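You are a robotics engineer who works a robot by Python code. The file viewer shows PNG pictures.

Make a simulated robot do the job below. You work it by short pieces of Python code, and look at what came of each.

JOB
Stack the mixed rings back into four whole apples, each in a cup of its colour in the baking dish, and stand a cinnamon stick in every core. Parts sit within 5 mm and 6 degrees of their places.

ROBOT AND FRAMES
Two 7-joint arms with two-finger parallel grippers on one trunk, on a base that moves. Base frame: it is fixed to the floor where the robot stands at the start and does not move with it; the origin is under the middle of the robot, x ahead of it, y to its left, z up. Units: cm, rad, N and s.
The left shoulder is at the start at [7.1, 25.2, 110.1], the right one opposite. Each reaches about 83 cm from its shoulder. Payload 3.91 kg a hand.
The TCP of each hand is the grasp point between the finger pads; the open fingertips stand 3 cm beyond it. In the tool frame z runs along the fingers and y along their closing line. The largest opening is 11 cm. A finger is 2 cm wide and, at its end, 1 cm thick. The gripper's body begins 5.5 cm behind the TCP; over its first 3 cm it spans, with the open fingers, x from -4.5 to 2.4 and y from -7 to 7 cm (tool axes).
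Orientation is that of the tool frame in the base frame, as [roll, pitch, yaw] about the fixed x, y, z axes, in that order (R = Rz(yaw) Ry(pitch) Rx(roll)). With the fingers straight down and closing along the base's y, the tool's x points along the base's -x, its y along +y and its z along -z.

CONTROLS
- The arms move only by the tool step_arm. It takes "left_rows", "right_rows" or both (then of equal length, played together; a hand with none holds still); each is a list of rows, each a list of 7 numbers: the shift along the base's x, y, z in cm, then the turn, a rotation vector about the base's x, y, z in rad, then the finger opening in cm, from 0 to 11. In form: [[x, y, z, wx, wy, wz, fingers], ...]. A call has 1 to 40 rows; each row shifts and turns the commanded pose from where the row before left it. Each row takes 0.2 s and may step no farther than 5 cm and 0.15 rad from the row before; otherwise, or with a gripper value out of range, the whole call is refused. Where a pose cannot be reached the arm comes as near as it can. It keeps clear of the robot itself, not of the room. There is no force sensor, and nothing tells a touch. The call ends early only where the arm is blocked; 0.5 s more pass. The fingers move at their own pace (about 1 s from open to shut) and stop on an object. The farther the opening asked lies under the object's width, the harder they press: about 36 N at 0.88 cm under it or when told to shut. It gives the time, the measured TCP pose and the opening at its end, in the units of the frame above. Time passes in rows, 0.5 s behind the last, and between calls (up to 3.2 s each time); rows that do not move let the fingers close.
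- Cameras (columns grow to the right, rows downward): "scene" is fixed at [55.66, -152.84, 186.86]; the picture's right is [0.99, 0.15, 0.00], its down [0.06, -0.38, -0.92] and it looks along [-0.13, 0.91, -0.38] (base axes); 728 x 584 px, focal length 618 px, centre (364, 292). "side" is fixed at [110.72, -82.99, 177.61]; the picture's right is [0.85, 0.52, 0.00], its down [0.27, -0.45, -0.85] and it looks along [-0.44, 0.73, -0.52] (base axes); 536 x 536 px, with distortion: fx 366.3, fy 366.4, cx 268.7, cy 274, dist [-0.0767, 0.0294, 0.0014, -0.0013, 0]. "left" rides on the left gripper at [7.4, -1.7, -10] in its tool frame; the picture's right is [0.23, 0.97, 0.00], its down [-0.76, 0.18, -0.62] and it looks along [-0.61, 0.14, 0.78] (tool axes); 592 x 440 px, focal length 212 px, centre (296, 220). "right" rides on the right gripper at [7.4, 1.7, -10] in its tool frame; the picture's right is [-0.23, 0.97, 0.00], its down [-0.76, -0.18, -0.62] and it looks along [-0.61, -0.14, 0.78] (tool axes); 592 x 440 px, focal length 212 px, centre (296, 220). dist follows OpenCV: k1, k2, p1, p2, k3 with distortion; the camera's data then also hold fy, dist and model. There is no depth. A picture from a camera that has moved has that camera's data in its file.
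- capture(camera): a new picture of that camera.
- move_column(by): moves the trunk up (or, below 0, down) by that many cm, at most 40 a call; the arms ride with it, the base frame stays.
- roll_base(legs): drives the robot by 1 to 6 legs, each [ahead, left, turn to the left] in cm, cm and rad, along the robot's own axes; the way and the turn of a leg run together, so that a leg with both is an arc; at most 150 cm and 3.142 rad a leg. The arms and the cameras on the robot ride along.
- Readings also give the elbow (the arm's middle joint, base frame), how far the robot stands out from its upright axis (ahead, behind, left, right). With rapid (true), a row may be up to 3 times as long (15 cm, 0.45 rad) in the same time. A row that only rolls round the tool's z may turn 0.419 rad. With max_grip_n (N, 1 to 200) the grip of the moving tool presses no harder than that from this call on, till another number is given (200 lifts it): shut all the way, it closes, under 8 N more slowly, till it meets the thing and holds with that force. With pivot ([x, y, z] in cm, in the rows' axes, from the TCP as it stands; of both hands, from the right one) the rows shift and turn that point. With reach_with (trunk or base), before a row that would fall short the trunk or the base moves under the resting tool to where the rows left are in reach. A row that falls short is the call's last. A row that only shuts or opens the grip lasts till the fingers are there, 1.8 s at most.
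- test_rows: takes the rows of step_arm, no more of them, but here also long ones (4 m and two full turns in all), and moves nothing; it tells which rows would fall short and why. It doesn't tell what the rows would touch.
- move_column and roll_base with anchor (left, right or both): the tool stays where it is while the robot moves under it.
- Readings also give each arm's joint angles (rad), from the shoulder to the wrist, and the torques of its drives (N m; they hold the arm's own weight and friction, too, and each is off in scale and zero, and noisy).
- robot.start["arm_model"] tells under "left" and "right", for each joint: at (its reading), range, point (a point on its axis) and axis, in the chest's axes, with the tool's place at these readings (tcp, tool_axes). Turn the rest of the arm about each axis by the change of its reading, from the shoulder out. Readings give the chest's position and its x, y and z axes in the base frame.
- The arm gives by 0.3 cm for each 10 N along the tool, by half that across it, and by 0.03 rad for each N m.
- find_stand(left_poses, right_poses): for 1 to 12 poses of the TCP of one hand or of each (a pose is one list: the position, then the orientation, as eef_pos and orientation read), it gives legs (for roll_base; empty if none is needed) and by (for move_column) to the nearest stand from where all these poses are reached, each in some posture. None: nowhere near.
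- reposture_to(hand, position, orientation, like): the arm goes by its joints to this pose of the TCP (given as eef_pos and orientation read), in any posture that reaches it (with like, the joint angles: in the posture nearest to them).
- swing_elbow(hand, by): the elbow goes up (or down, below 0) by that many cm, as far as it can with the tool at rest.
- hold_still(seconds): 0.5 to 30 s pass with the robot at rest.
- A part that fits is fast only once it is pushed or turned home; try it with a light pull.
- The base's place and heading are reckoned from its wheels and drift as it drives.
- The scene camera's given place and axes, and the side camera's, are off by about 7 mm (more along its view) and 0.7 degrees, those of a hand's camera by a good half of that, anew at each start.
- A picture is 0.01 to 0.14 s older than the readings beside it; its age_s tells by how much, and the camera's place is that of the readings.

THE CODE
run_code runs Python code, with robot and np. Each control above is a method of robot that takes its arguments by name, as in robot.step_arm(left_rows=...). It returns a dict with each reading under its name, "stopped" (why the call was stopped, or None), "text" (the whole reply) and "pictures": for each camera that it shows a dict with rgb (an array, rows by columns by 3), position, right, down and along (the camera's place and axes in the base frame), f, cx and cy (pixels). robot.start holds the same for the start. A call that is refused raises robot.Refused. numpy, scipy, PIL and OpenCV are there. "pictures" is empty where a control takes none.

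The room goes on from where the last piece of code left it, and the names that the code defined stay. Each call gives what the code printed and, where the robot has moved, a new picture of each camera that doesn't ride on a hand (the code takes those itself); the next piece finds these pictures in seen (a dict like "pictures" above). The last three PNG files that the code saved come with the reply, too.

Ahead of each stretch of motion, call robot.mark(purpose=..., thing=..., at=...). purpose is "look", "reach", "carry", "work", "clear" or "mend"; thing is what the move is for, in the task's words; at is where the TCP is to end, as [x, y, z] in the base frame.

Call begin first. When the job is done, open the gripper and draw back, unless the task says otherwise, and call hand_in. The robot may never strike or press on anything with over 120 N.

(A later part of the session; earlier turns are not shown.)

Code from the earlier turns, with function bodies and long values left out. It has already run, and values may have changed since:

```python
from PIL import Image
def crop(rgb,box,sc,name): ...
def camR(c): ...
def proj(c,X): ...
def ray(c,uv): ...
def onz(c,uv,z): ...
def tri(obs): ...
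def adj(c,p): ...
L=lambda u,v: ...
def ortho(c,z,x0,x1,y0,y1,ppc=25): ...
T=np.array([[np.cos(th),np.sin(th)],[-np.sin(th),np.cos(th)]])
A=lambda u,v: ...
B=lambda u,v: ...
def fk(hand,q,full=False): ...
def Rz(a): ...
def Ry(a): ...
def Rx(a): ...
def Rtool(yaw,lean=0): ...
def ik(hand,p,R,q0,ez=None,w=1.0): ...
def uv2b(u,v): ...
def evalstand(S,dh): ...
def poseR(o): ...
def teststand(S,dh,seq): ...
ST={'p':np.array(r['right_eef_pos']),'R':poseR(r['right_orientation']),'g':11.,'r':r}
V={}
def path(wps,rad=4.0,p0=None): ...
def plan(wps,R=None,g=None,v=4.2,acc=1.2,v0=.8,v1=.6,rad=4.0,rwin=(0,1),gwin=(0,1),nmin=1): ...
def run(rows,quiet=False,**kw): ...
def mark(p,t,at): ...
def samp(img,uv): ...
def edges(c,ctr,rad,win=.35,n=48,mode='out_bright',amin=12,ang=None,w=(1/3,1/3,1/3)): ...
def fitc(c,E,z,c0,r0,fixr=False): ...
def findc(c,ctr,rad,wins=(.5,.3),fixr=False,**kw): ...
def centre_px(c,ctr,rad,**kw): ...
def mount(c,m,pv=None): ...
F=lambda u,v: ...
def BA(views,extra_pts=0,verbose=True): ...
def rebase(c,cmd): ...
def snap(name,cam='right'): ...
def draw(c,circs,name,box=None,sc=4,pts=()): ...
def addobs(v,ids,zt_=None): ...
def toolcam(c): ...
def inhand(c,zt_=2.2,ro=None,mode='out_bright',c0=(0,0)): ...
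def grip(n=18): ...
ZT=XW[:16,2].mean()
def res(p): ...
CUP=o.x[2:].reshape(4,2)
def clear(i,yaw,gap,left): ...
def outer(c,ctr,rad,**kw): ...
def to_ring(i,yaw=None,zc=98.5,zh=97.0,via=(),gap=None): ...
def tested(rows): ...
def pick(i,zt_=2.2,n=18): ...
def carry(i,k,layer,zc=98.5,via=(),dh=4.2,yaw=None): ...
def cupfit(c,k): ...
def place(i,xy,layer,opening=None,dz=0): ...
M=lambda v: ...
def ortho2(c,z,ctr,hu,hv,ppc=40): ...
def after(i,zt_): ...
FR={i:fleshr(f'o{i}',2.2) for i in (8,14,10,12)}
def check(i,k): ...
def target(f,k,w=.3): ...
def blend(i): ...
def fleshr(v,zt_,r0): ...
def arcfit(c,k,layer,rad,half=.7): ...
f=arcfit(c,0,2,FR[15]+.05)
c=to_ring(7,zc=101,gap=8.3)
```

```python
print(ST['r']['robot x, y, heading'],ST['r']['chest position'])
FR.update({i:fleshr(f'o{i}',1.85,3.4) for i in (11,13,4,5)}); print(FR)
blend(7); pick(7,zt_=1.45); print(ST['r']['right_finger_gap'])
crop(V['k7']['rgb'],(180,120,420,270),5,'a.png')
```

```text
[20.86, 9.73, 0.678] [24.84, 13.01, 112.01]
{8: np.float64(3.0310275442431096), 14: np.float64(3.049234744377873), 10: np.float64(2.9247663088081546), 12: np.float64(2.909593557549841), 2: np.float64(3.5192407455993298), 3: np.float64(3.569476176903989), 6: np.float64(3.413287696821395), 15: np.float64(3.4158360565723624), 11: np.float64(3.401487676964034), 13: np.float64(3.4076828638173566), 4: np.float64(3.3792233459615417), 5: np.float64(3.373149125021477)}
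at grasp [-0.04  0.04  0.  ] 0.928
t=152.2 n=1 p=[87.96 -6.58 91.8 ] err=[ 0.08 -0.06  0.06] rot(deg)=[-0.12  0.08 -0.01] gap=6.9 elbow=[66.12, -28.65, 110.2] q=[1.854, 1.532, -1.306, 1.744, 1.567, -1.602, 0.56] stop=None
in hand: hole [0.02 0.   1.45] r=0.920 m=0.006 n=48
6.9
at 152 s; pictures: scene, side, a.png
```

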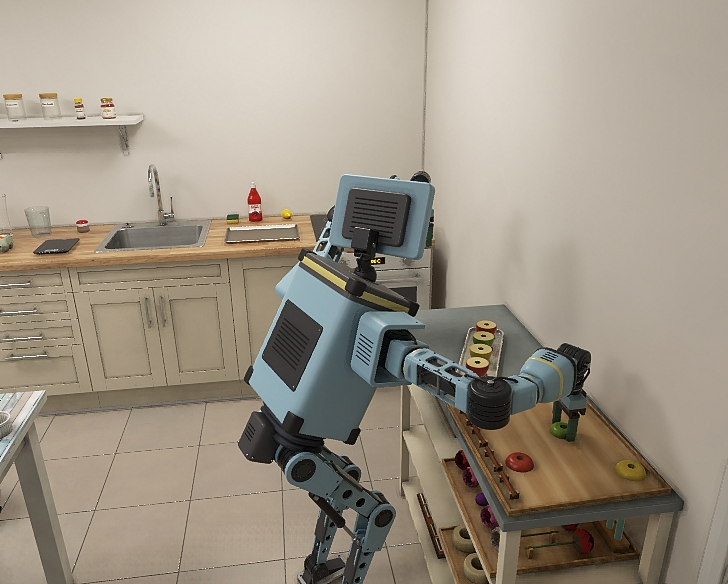

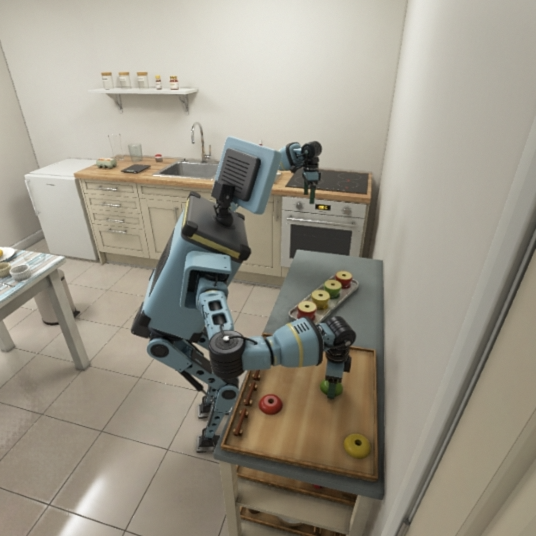

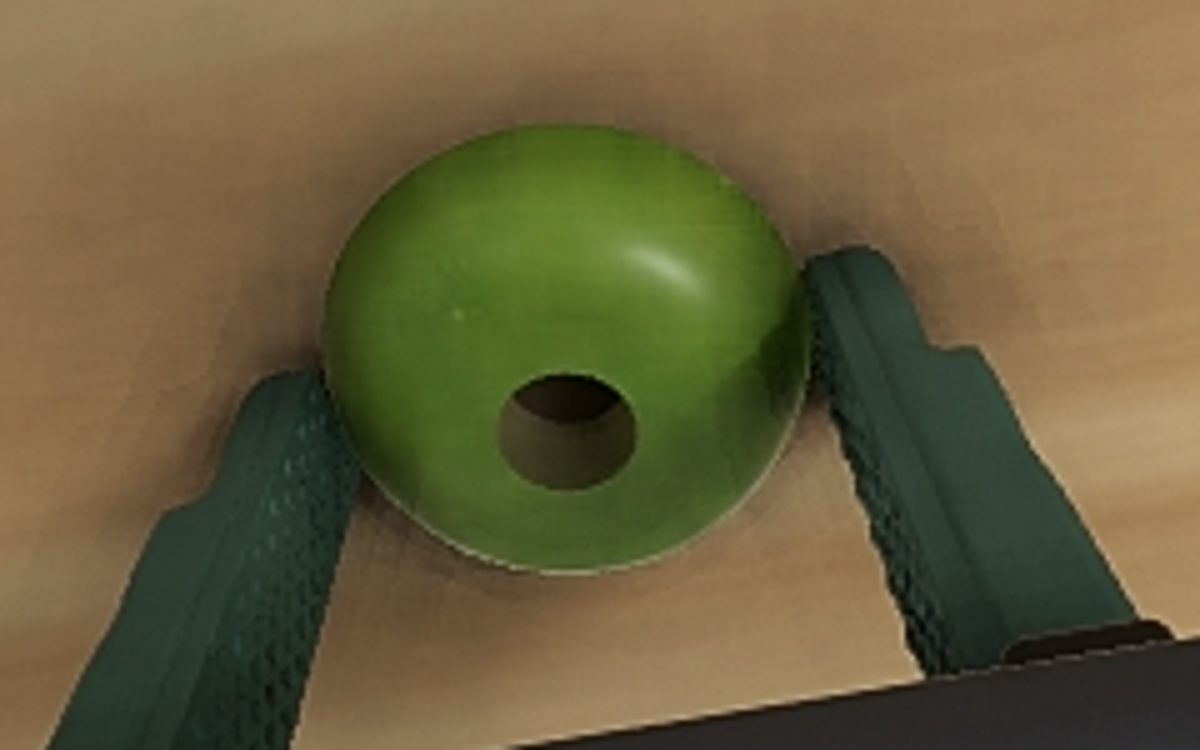

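```python
mark("carry","green top ring to the green cup",[*CUP[2],96.6])
run(plan([ST['p']+[0,0,3]],v=1.5,acc=.5,v0=.5,v1=.8)); c=snap('l7'); f=inhand(c,1.45,mode='any')
assert ST['r']['right_finger_gap']>6.7 and np.linalg.norm(f['c'][:2])<.15
c=carry(7,2,3,zc=101); f=arcfit(c,2,3,FR[11])
```

```text
t=153.2 n=3 p=[87.74 -6.5  94.84] err=[-0.14  0.02  0.1 ] rot(deg)=[-0.1   0.02 -0.01] gap=6.9 elbow=[66.16, -28.59, 110.38] q=[1.89, 1.525, -1.253, 1.738, 1.583, -1.689, 0.562] stop=None
in hand: hole [0.02 0.   1.45] r=0.921 m=0.009 n=48
t=156.7 n=16 p=[ 67.94  39.98 100.76] err=[-0.12 -0.04  0.07] rot(deg)=[-0.12  0.08 -0.01] gap=6.89 elbow=[71.67, 9.89, 113.49] q=[2.18, 0.286, -1.412, 1.386, 1.625, -1.768, 1.463] stop=None
in hand: hole [0.02 0.   1.45] r=0.924 m=0.007 n=48
arc [68.1  40.18 93.41] diff to stack [0.01 0.  ] 0.019 40
  neighbour 1 [0.   0.03] 0.931 48
  neighbour 3 [ 0.03 -0.15] 0.924 48
at 157 s; pictures: scene, side, b.png
```

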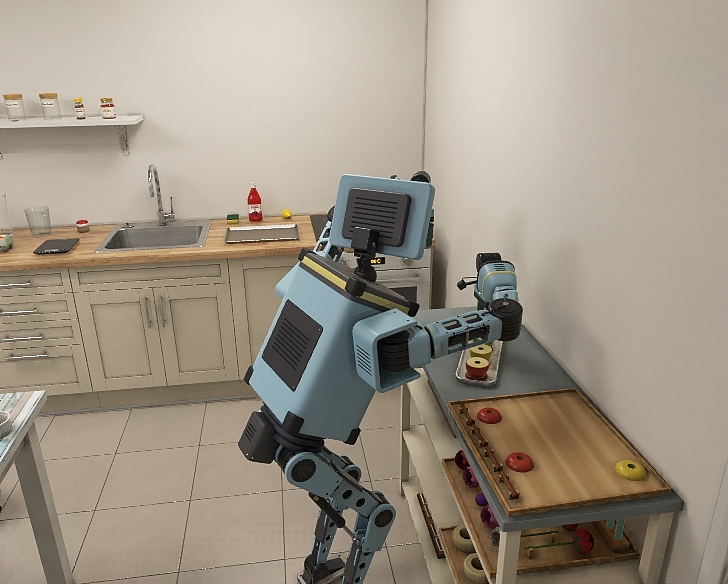

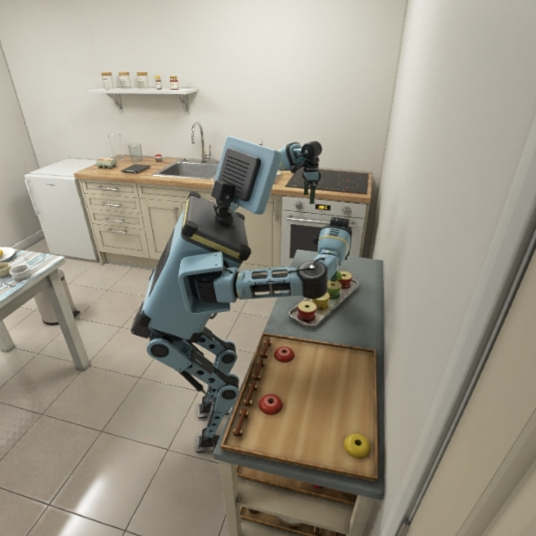

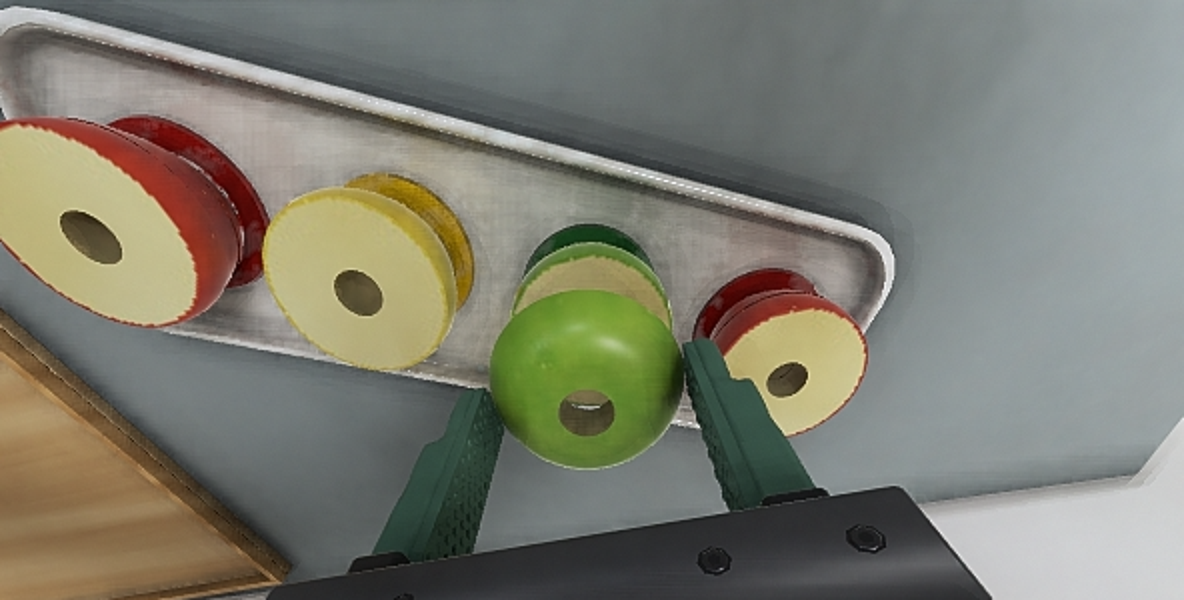

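```python
ST['held']=ST['held']+[-.03,0,0]
place(7,target(f,2,.2),3,dz=.10); check(7,2)
c=to_ring(16,zc=102,gap=8.3)
```

```text
t=158.1 n=5 p=[67.95 40.21 96.65] err=[-0.14  0.04  0.06] rot(deg)=[-0.1   0.02 -0.01] gap=6.89 elbow=[71.58, 9.64, 111.33] q=[2.112, 0.295, -1.436, 1.412, 1.571, -1.714, 1.47] stop=None
in hand: hole [0.02 0.   1.45] r=0.925 m=0.007 n=48
in hand: hole [0.09 0.02 1.45] r=0.921 m=0.007 n=48
  neighbour 1 [0.04 0.08] 0.931 48
  neighbour 3 [ 0.05 -0.13] 0.914 28
  placed [67.99 40.16 95.14] vs below [-0.09 -0.02]
t=163.4 n=21 p=[101.63 -21.56  96.9 ] err=[-0.13 -0.07 -0.1 ] rot(deg)=[-0.12  0.08 -0.06] gap=8.28 elbow=[71.04, -21.56, 111.08] q=[2.059, 1.272, -1.258, 0.717, 1.344, -1.756, -0.227] stop=None
ring 16 [101.83 -21.51  90.29] map diff [ 0.07 -0.03  0.01] 0.928 0.006 48
at 163 s; pictures: scene, side, c.png, a.png
```

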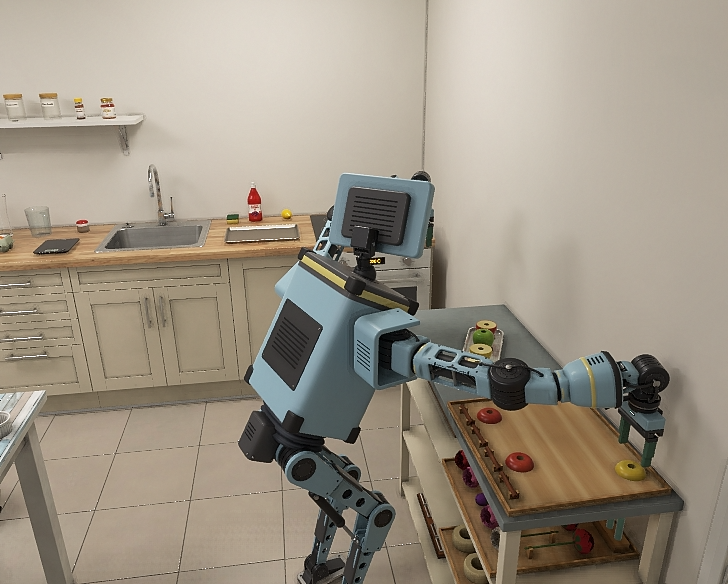

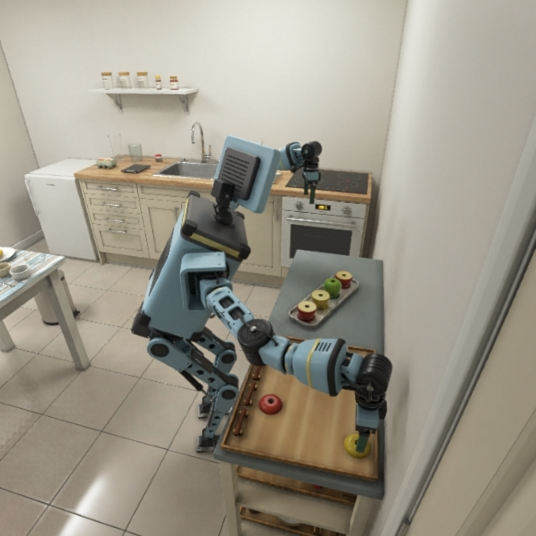

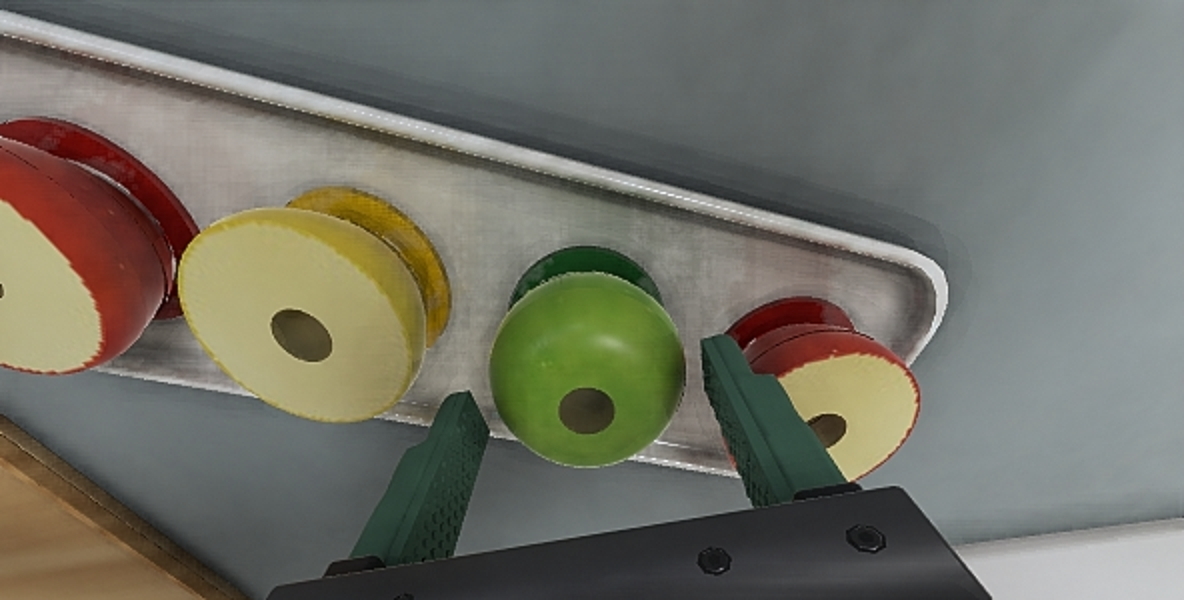

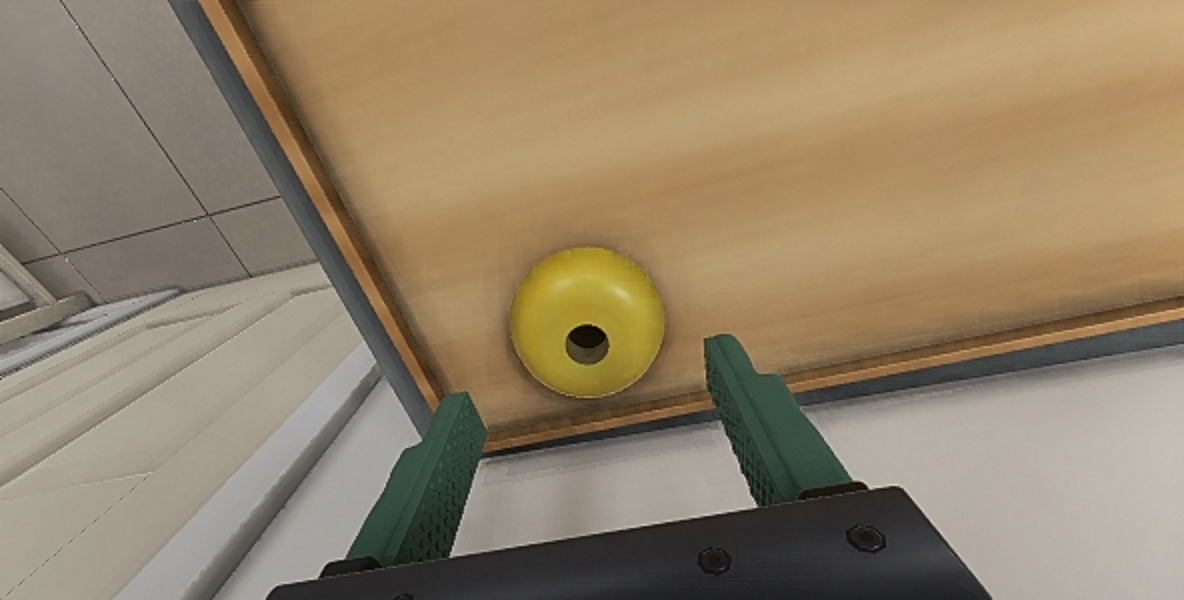

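```python
blend(16); pick(16,zt_=1.45); assert 6.7<ST['r']['right_finger_gap']<7.2
c=carry(16,1,3,zc=101); f=arcfit(c,1,3,FR[13])
assert np.linalg.norm(ST['held'][:2])<.3
place(16,target(f,1,.2),3,dz=.02); check(16,1)
c=to_ring(9,zc=102,gap=8.3,via=[[*uv2b(70,-22),102]])
```

```text
at grasp [-0.02 -0.02  0.  ] 0.925
t=165.8 n=1 p=[101.71 -21.4   91.8 ] err=[-0.08  0.1   0.06] rot(deg)=[ 0.   -0.12 -0.01] gap=6.91 elbow=[70.74, -22.27, 109.28] q=[1.902, 1.292, -1.248, 0.745, 1.428, -1.634, -0.209] stop=None
in hand: hole [ 0.02 -0.    1.45] r=0.923 m=0.007 n=48
t=170.3 n=20 p=[ 66.76  30.48 100.71] err=[-0.08 -0.09  0.02] rot(deg)=[ 0.05 -0.04 -0.01] gap=6.9 elbow=[74.73, 1.21, 113.78] q=[2.208, 0.562, -1.428, 1.794, 1.714, -1.747, 1.602] stop=None
in hand: hole [0.02 0.   1.45] r=0.924 m=0.006 n=48
arc [66.86 30.36 93.41] diff to stack [-0.1  -0.19] 0.025 35
  neighbour 0 [-0.01 -0.01] 0.929 48
  neighbour 2 [-0.07 -0.17] 0.925 48
t=171.7 n=5 p=[66.94 30.48 96.45] err=[-0.02 -0.02 -0.06] rot(deg)=[ 0.   -0.12 -0.01] gap=6.9 elbow=[74.75, 0.86, 111.77] q=[2.135, 0.578, -1.459, 1.827, 1.641, -1.693, 1.606] stop=None
in hand: hole [0.02 0.   1.45] r=0.924 m=0.006 n=48
in hand: hole [ 0.01 -0.    1.45] r=0.927 m=0.006 n=48
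  neighbour 0 [0.05 0.05] 0.933 48
  neighbour 2 [-0.05 -0.17] 0.919 34
  placed [66.96 30.49 95.06] vs below [-0.01 -0.06]
t=176.1 n=17 p=[ 75.13 -21.9   96.98] err=[-0.21 -0.1  -0.02] rot(deg)=[0.16 0.36 0.05] gap=8.33 elbow=[48.96, -37.73, 113.43] q=[1.916, 2.138, -1.286, 2.082, 1.724, -1.646, 0.312] stop=None
ring 9 [ 75.39 -21.8   90.29] map diff [ 0.05 -0.    0.01] 0.925 0.007 44
at 176 s; pictures: scene, side, b.png, c.png, a.png
```

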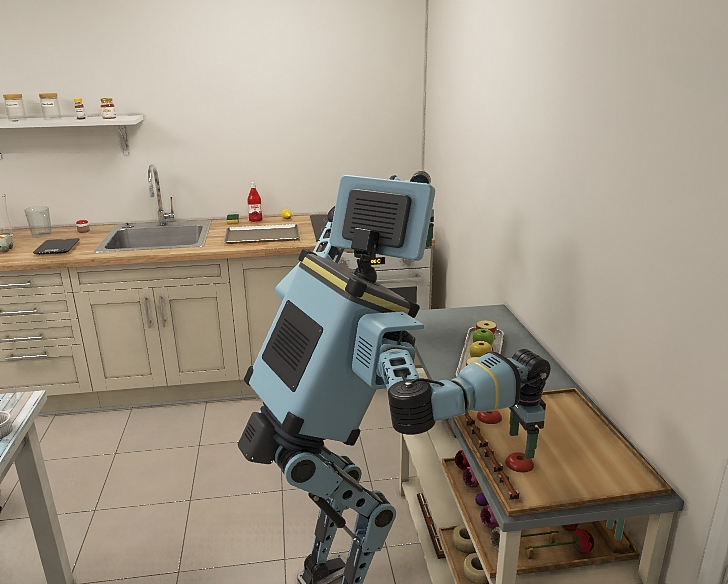

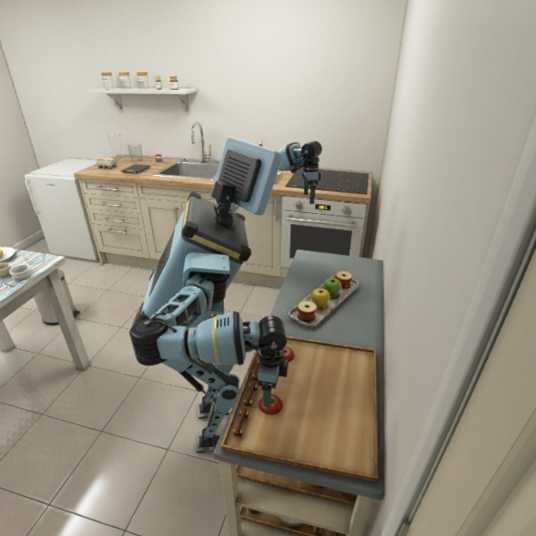

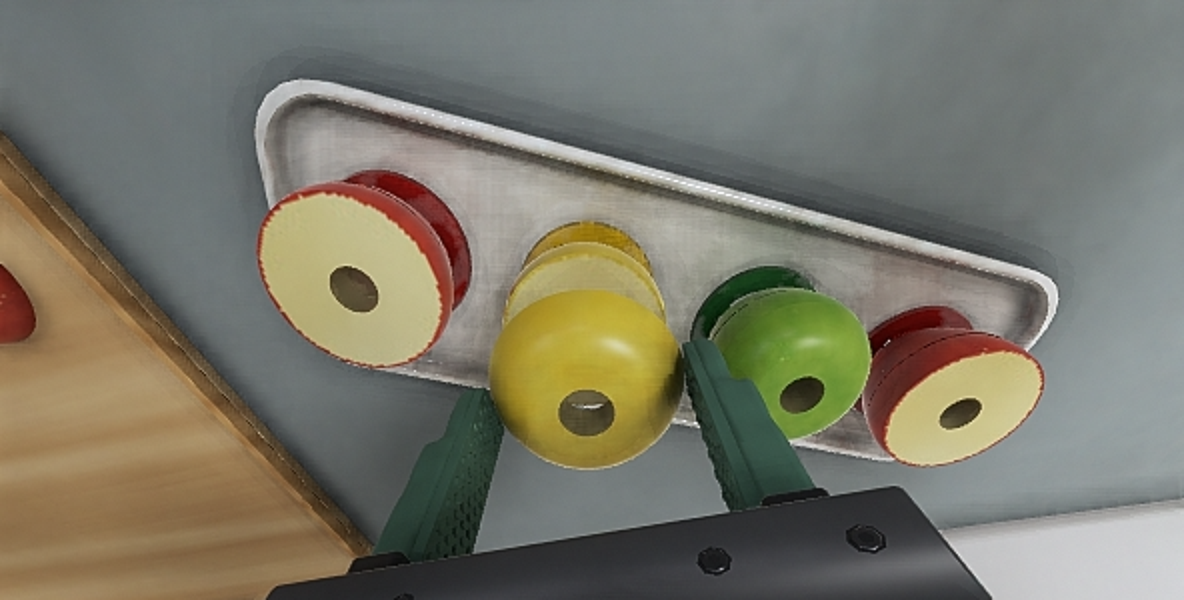

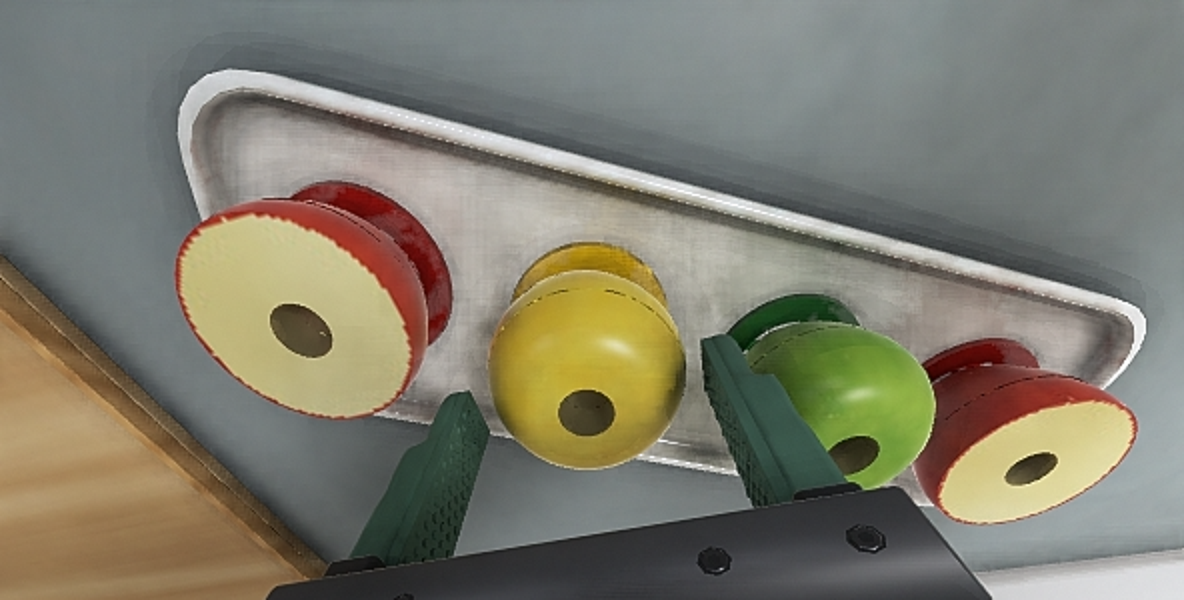

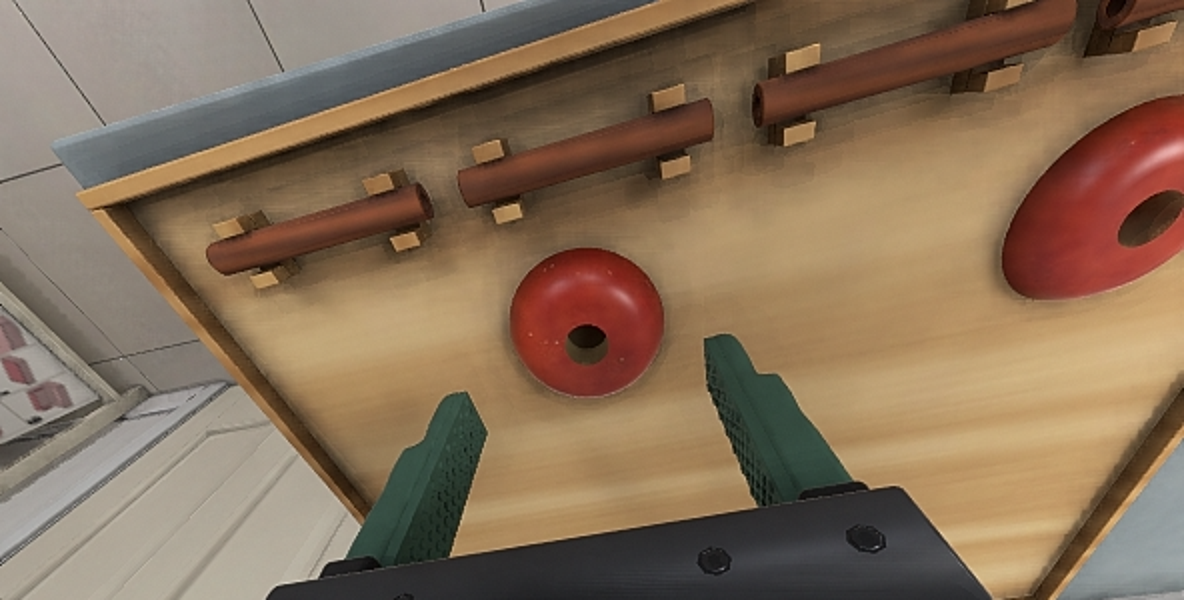

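```python
blend(9); pick(9,zt_=1.45); assert 6.7<ST['r']['right_finger_gap']<7.2
c=carry(9,3,3,zc=101.5,via=[[*uv2b(70,-20),102]]); f=arcfit(c,3,3,FR[4])
assert np.linalg.norm(ST['held'][:2])<.3
place(9,target(f,3,.2),3,dz=.03); check(9,3)
c=to_ring(1,zc=102,gap=8.3,via=[[*uv2b(69,-8),102]])
```

```text
at grasp [-0.05 -0.01  0.  ] 0.915
t=178.5 n=1 p=[ 75.13 -21.83  91.84] err=[-0.23 -0.03  0.1 ] rot(deg)=[0.07 0.26 0.05] gap=6.9 elbow=[49.04, -37.65, 112.76] q=[1.916, 2.135, -1.463, 2.1, 1.634, -1.496, 0.318] stop=None
in hand: hole [0.03 0.01 1.45] r=0.915 m=0.010 n=47
t=183.4 n=22 p=[ 69.16  49.6  100.77] err=[-0.13  0.02  0.08] rot(deg)=[0.07 0.26 0.05] gap=6.89 elbow=[63.66, 19.54, 115.18] q=[2.234, -0.084, -1.489, 0.723, 1.616, -1.724, 1.166] stop=None
in hand: hole [0.04 0.02 1.45] r=0.923 m=0.011 n=48
arc [69.43 49.57 93.41] diff to stack [ 0.12 -0.05] 0.02 40
  neighbour 2 [0.09 0.08] 0.929 48
t=184.7 n=5 p=[69.32 49.56 96.6 ] err=[-0.11 -0.04  0.08] rot(deg)=[0.07 0.26 0.05] gap=6.89 elbow=[64.56, 19.16, 112.11] q=[2.161, -0.063, -1.499, 0.771, 1.576, -1.669, 1.185] stop=None
in hand: hole [0.04 0.02 1.45] r=0.917 m=0.011 n=48
in hand: hole [-0.04  0.    1.45] r=0.915 m=0.009 n=48
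  neighbour 2 [0.17 0.14] 0.926 48
  placed [69.46 49.62 95.07] vs below [0.16 0.01]
t=189.1 n=17 p=[68.49 -1.97 96.91] err=[-0.17 -0.05 -0.09] rot(deg)=[-0.    0.12  0.11] gap=8.3 elbow=[62.67, -31.74, 110.42] q=[2.093, 1.677, -1.309, 2.45, 1.775, -1.735, 1.138] stop=None
ring 1 [68.67 -1.88 90.29] map diff [ 0.01  0.04 -0.01] 0.924 0.009 48
at 189 s; pictures: scene, side, b.png, c.png, a.png
```

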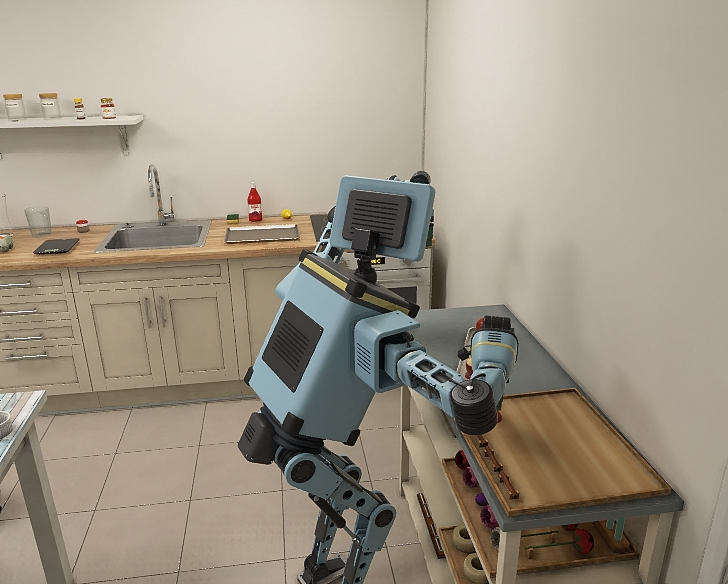

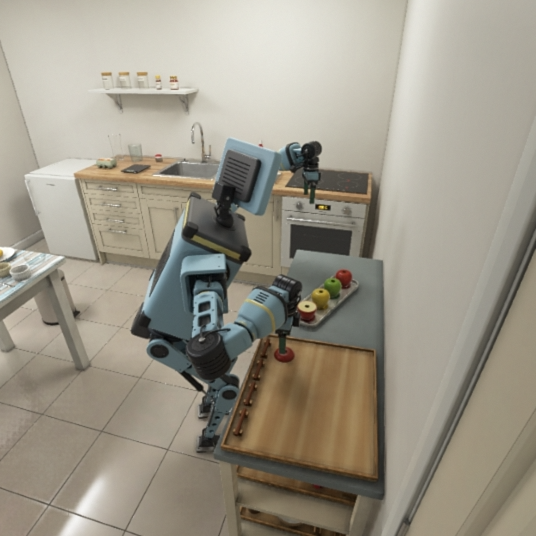

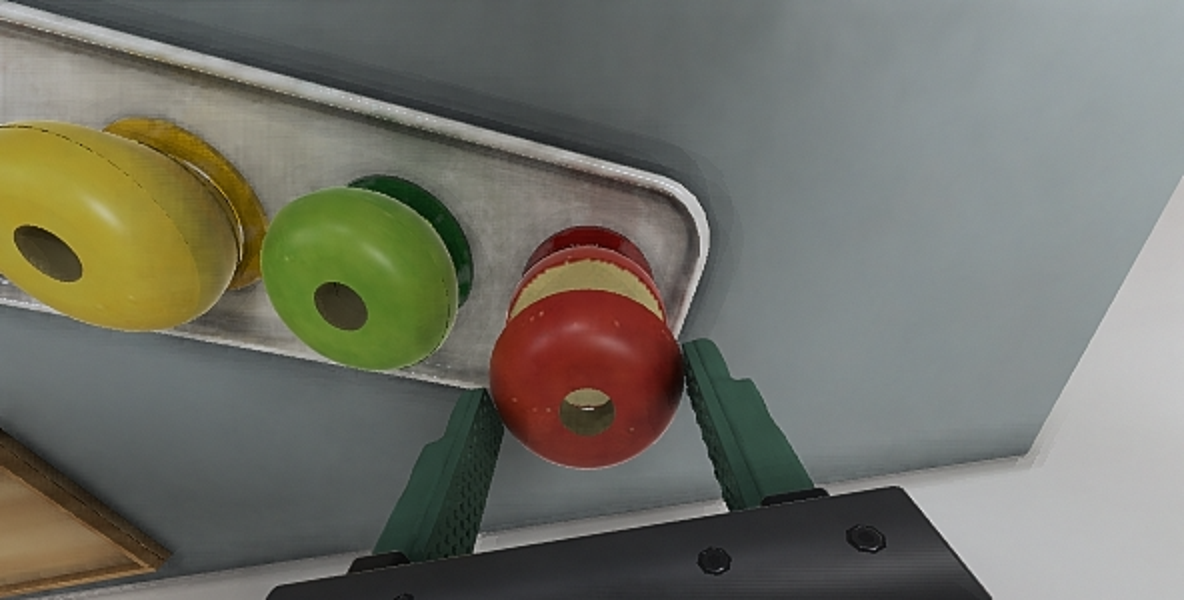

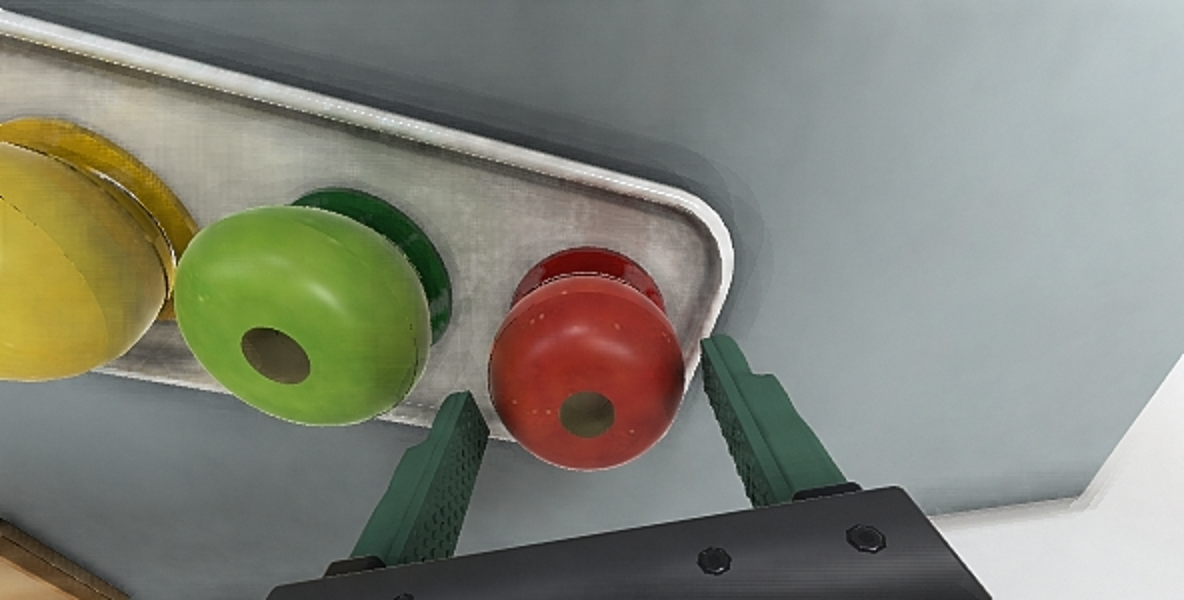

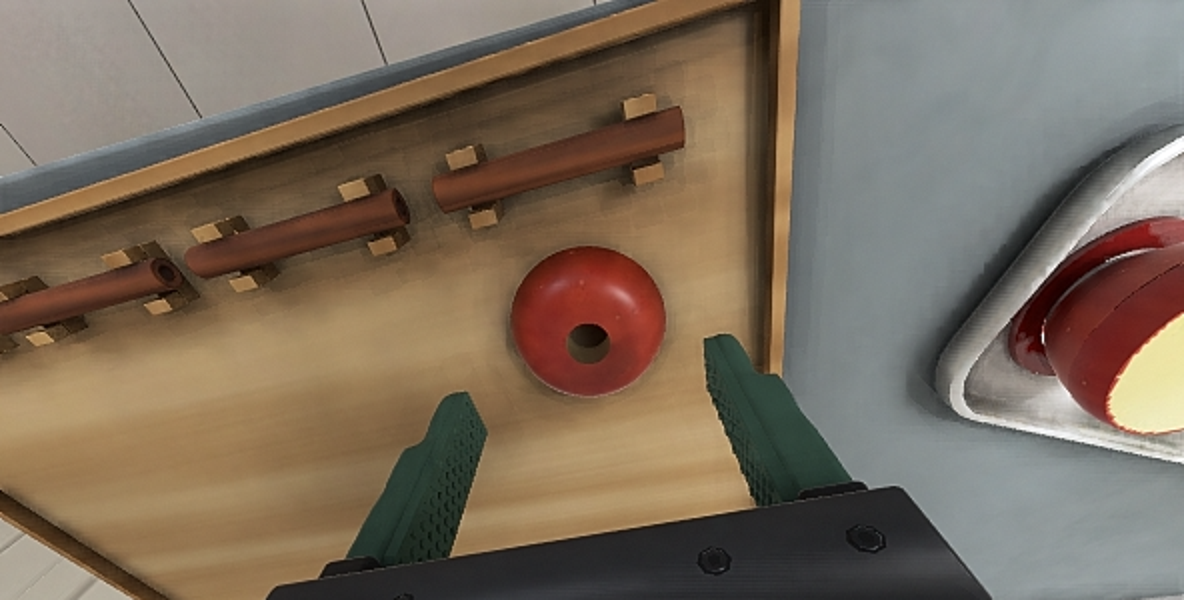

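```python
blend(1); g=np.array([*ST['ring'][:2],ZT+1.45]); tested(plan([g+[0,0,2],g]))
pick(1,zt_=1.45); assert 6.7<ST['r']['right_finger_gap']<7.2
c=carry(1,0,3,zc=101,via=[[*uv2b(67,-14),101.5]]); f=arcfit(c,0,3,FR[5])
assert np.linalg.norm(ST['held'][:2])<.3
place(1,target(f,0,.2),3,dz=.03); check(1,0)
```

```text
at grasp [-0.05 -0.05  0.  ] 0.914
t=191.6 n=1 p=[68.58 -1.78 91.81] err=[-0.08  0.12  0.07] rot(deg)=[-0.12  0.08  0.11] gap=6.92 elbow=[61.99, -32.06, 110.26] q=[1.97, 1.696, -1.407, 2.475, 1.613, -1.583, 1.127] stop=None
in hand: hole [0.05 0.01 1.45] r=0.916 m=0.011 n=48
t=194.3 n=11 p=[ 65.48  21.08 100.68] err=[-0.13  0.04 -0.01] rot(deg)=[-0.12  0.08  0.11] gap=6.92 elbow=[75.19, -7.85, 113.35] q=[2.204, 0.829, -1.391, 2.122, 1.778, -1.752, 1.665] stop=None
in hand: hole [ 0.05 -0.    1.45] r=0.929 m=0.010 n=48
arc [65.66 20.97 93.41] diff to stack [ 0.04 -0.05] 0.017 40
  neighbour 1 [ 0.01 -0.1 ] 0.921 48
t=195.6 n=5 p=[65.55 21.   96.62] err=[-0.15 -0.04  0.1 ] rot(deg)=[-0.12  0.08  0.11] gap=6.92 elbow=[75.41, -7.81, 111.47] q=[2.122, 0.845, -1.431, 2.15, 1.682, -1.696, 1.662] stop=None
in hand: hole [0.05 0.01 1.45] r=0.921 m=0.008 n=48
in hand: hole [0.06 0.01 1.45] r=0.920 m=0.008 n=48
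  neighbour 1 [-0.06 -0.19] 0.905 29
  placed [65.64 21.03 95.07] vs below [0.02 0.01]
at 196 s; pictures: scene, side, b.png, c.png
```

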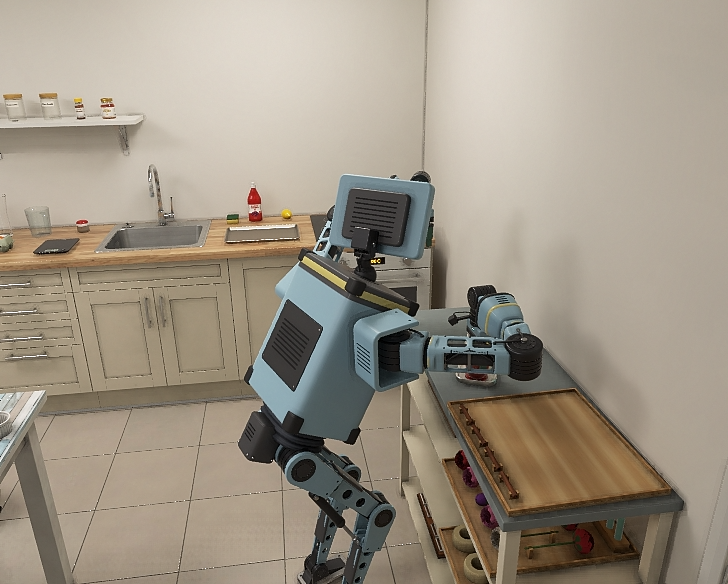

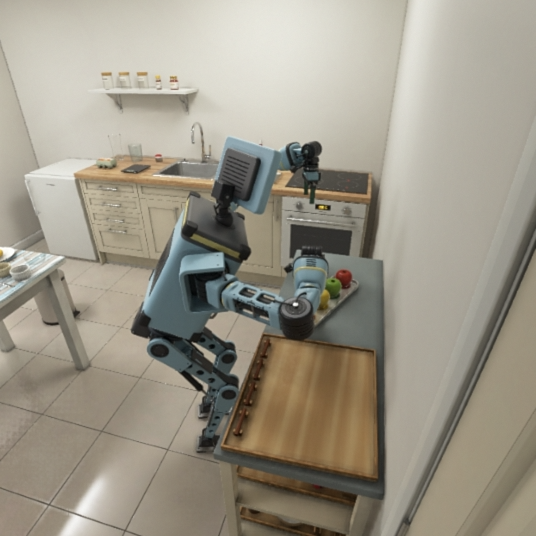

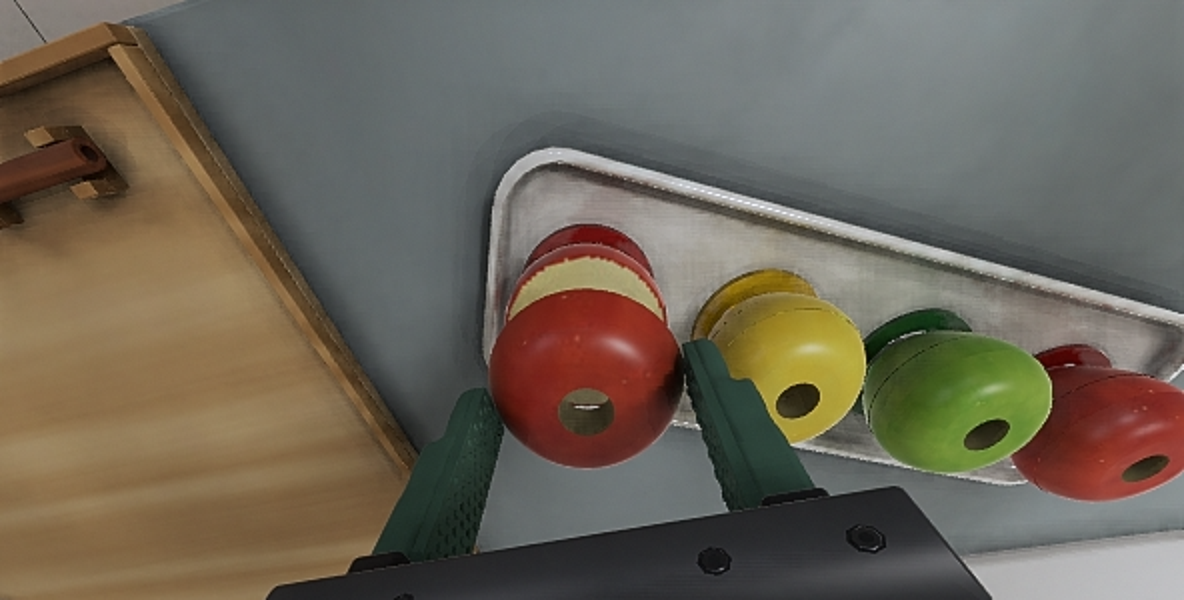

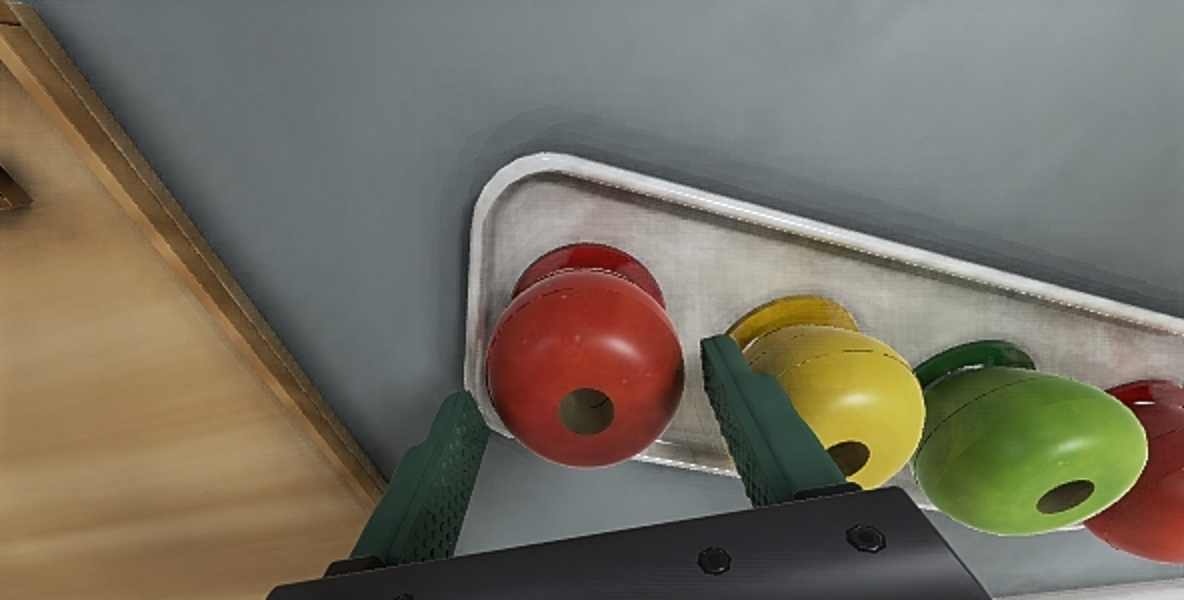

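```python
def tt(obs_):
    Xr,e=tri([(M(v),np.array(uv)/2-.5) for v,uv in obs_]); print(T@Xr[:2],round(Xr[2],2),e); return Xr
tt([('h9',(425,202)),('h5',(171,273))])
tt([('h5',(409,205)),('h1',(165,273))])
tt([('p5',(57,158)),('p1',(89,154)),('p15',(22,163))])
print('peg tops')
tt([('h13',(683,90)),('h9',(378,183)),('h5',(122,258))])
tt([('h13',(689,161)),('h9',(405,241)),('h5',(165,306))])
tt([('h5',(473,154)),('h1',(206,233))])
tt([('h5',(651,100)),('h1',(353,190))])
rows_=[]
for v in ('h1','h5','h9','h13'):
    rows_.append(ortho2(M(v),90.1,np.array([*uv2b(57.5,-38.6),0]),2.5,22,34))
Image.fromarray(np.vstack(rows_)).save('a.png')
crop(V['h1']['rgb'],(60,40,360,170),5,'b.png')
```

```text
[ 57.77 -49.05] 90.31 [array([-0.2, -0.4]), array([0.3, 0.4])]
[ 57.81 -39.35] 89.8 [array([-0.1, -0.4]), array([0.2, 0.3])]
[ 57.85 -19.7 ] 89.55 [array([0.8, 0.4]), array([-0.5, -0.4]), array([-0.3,  0.1])]
peg tops
[ 56.88 -50.44] 90.18 [array([0.5, 0.4]), array([-1.1, -0.3]), array([ 0.7, -0.1])]
[ 58.76 -50.45] 90.17 [array([0.3, 0.5]), array([-0.7, -0.3]), array([ 0.4, -0.1])]
[ 56.96 -36.45] 90.06 [array([-0. , -0.1]), array([0. , 0.1])]
[ 56.98 -30.49] 89.99 [array([0. , 0.3]), array([-0.1, -0.2])]
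at 196 s; pictures: a.png, b.png
```

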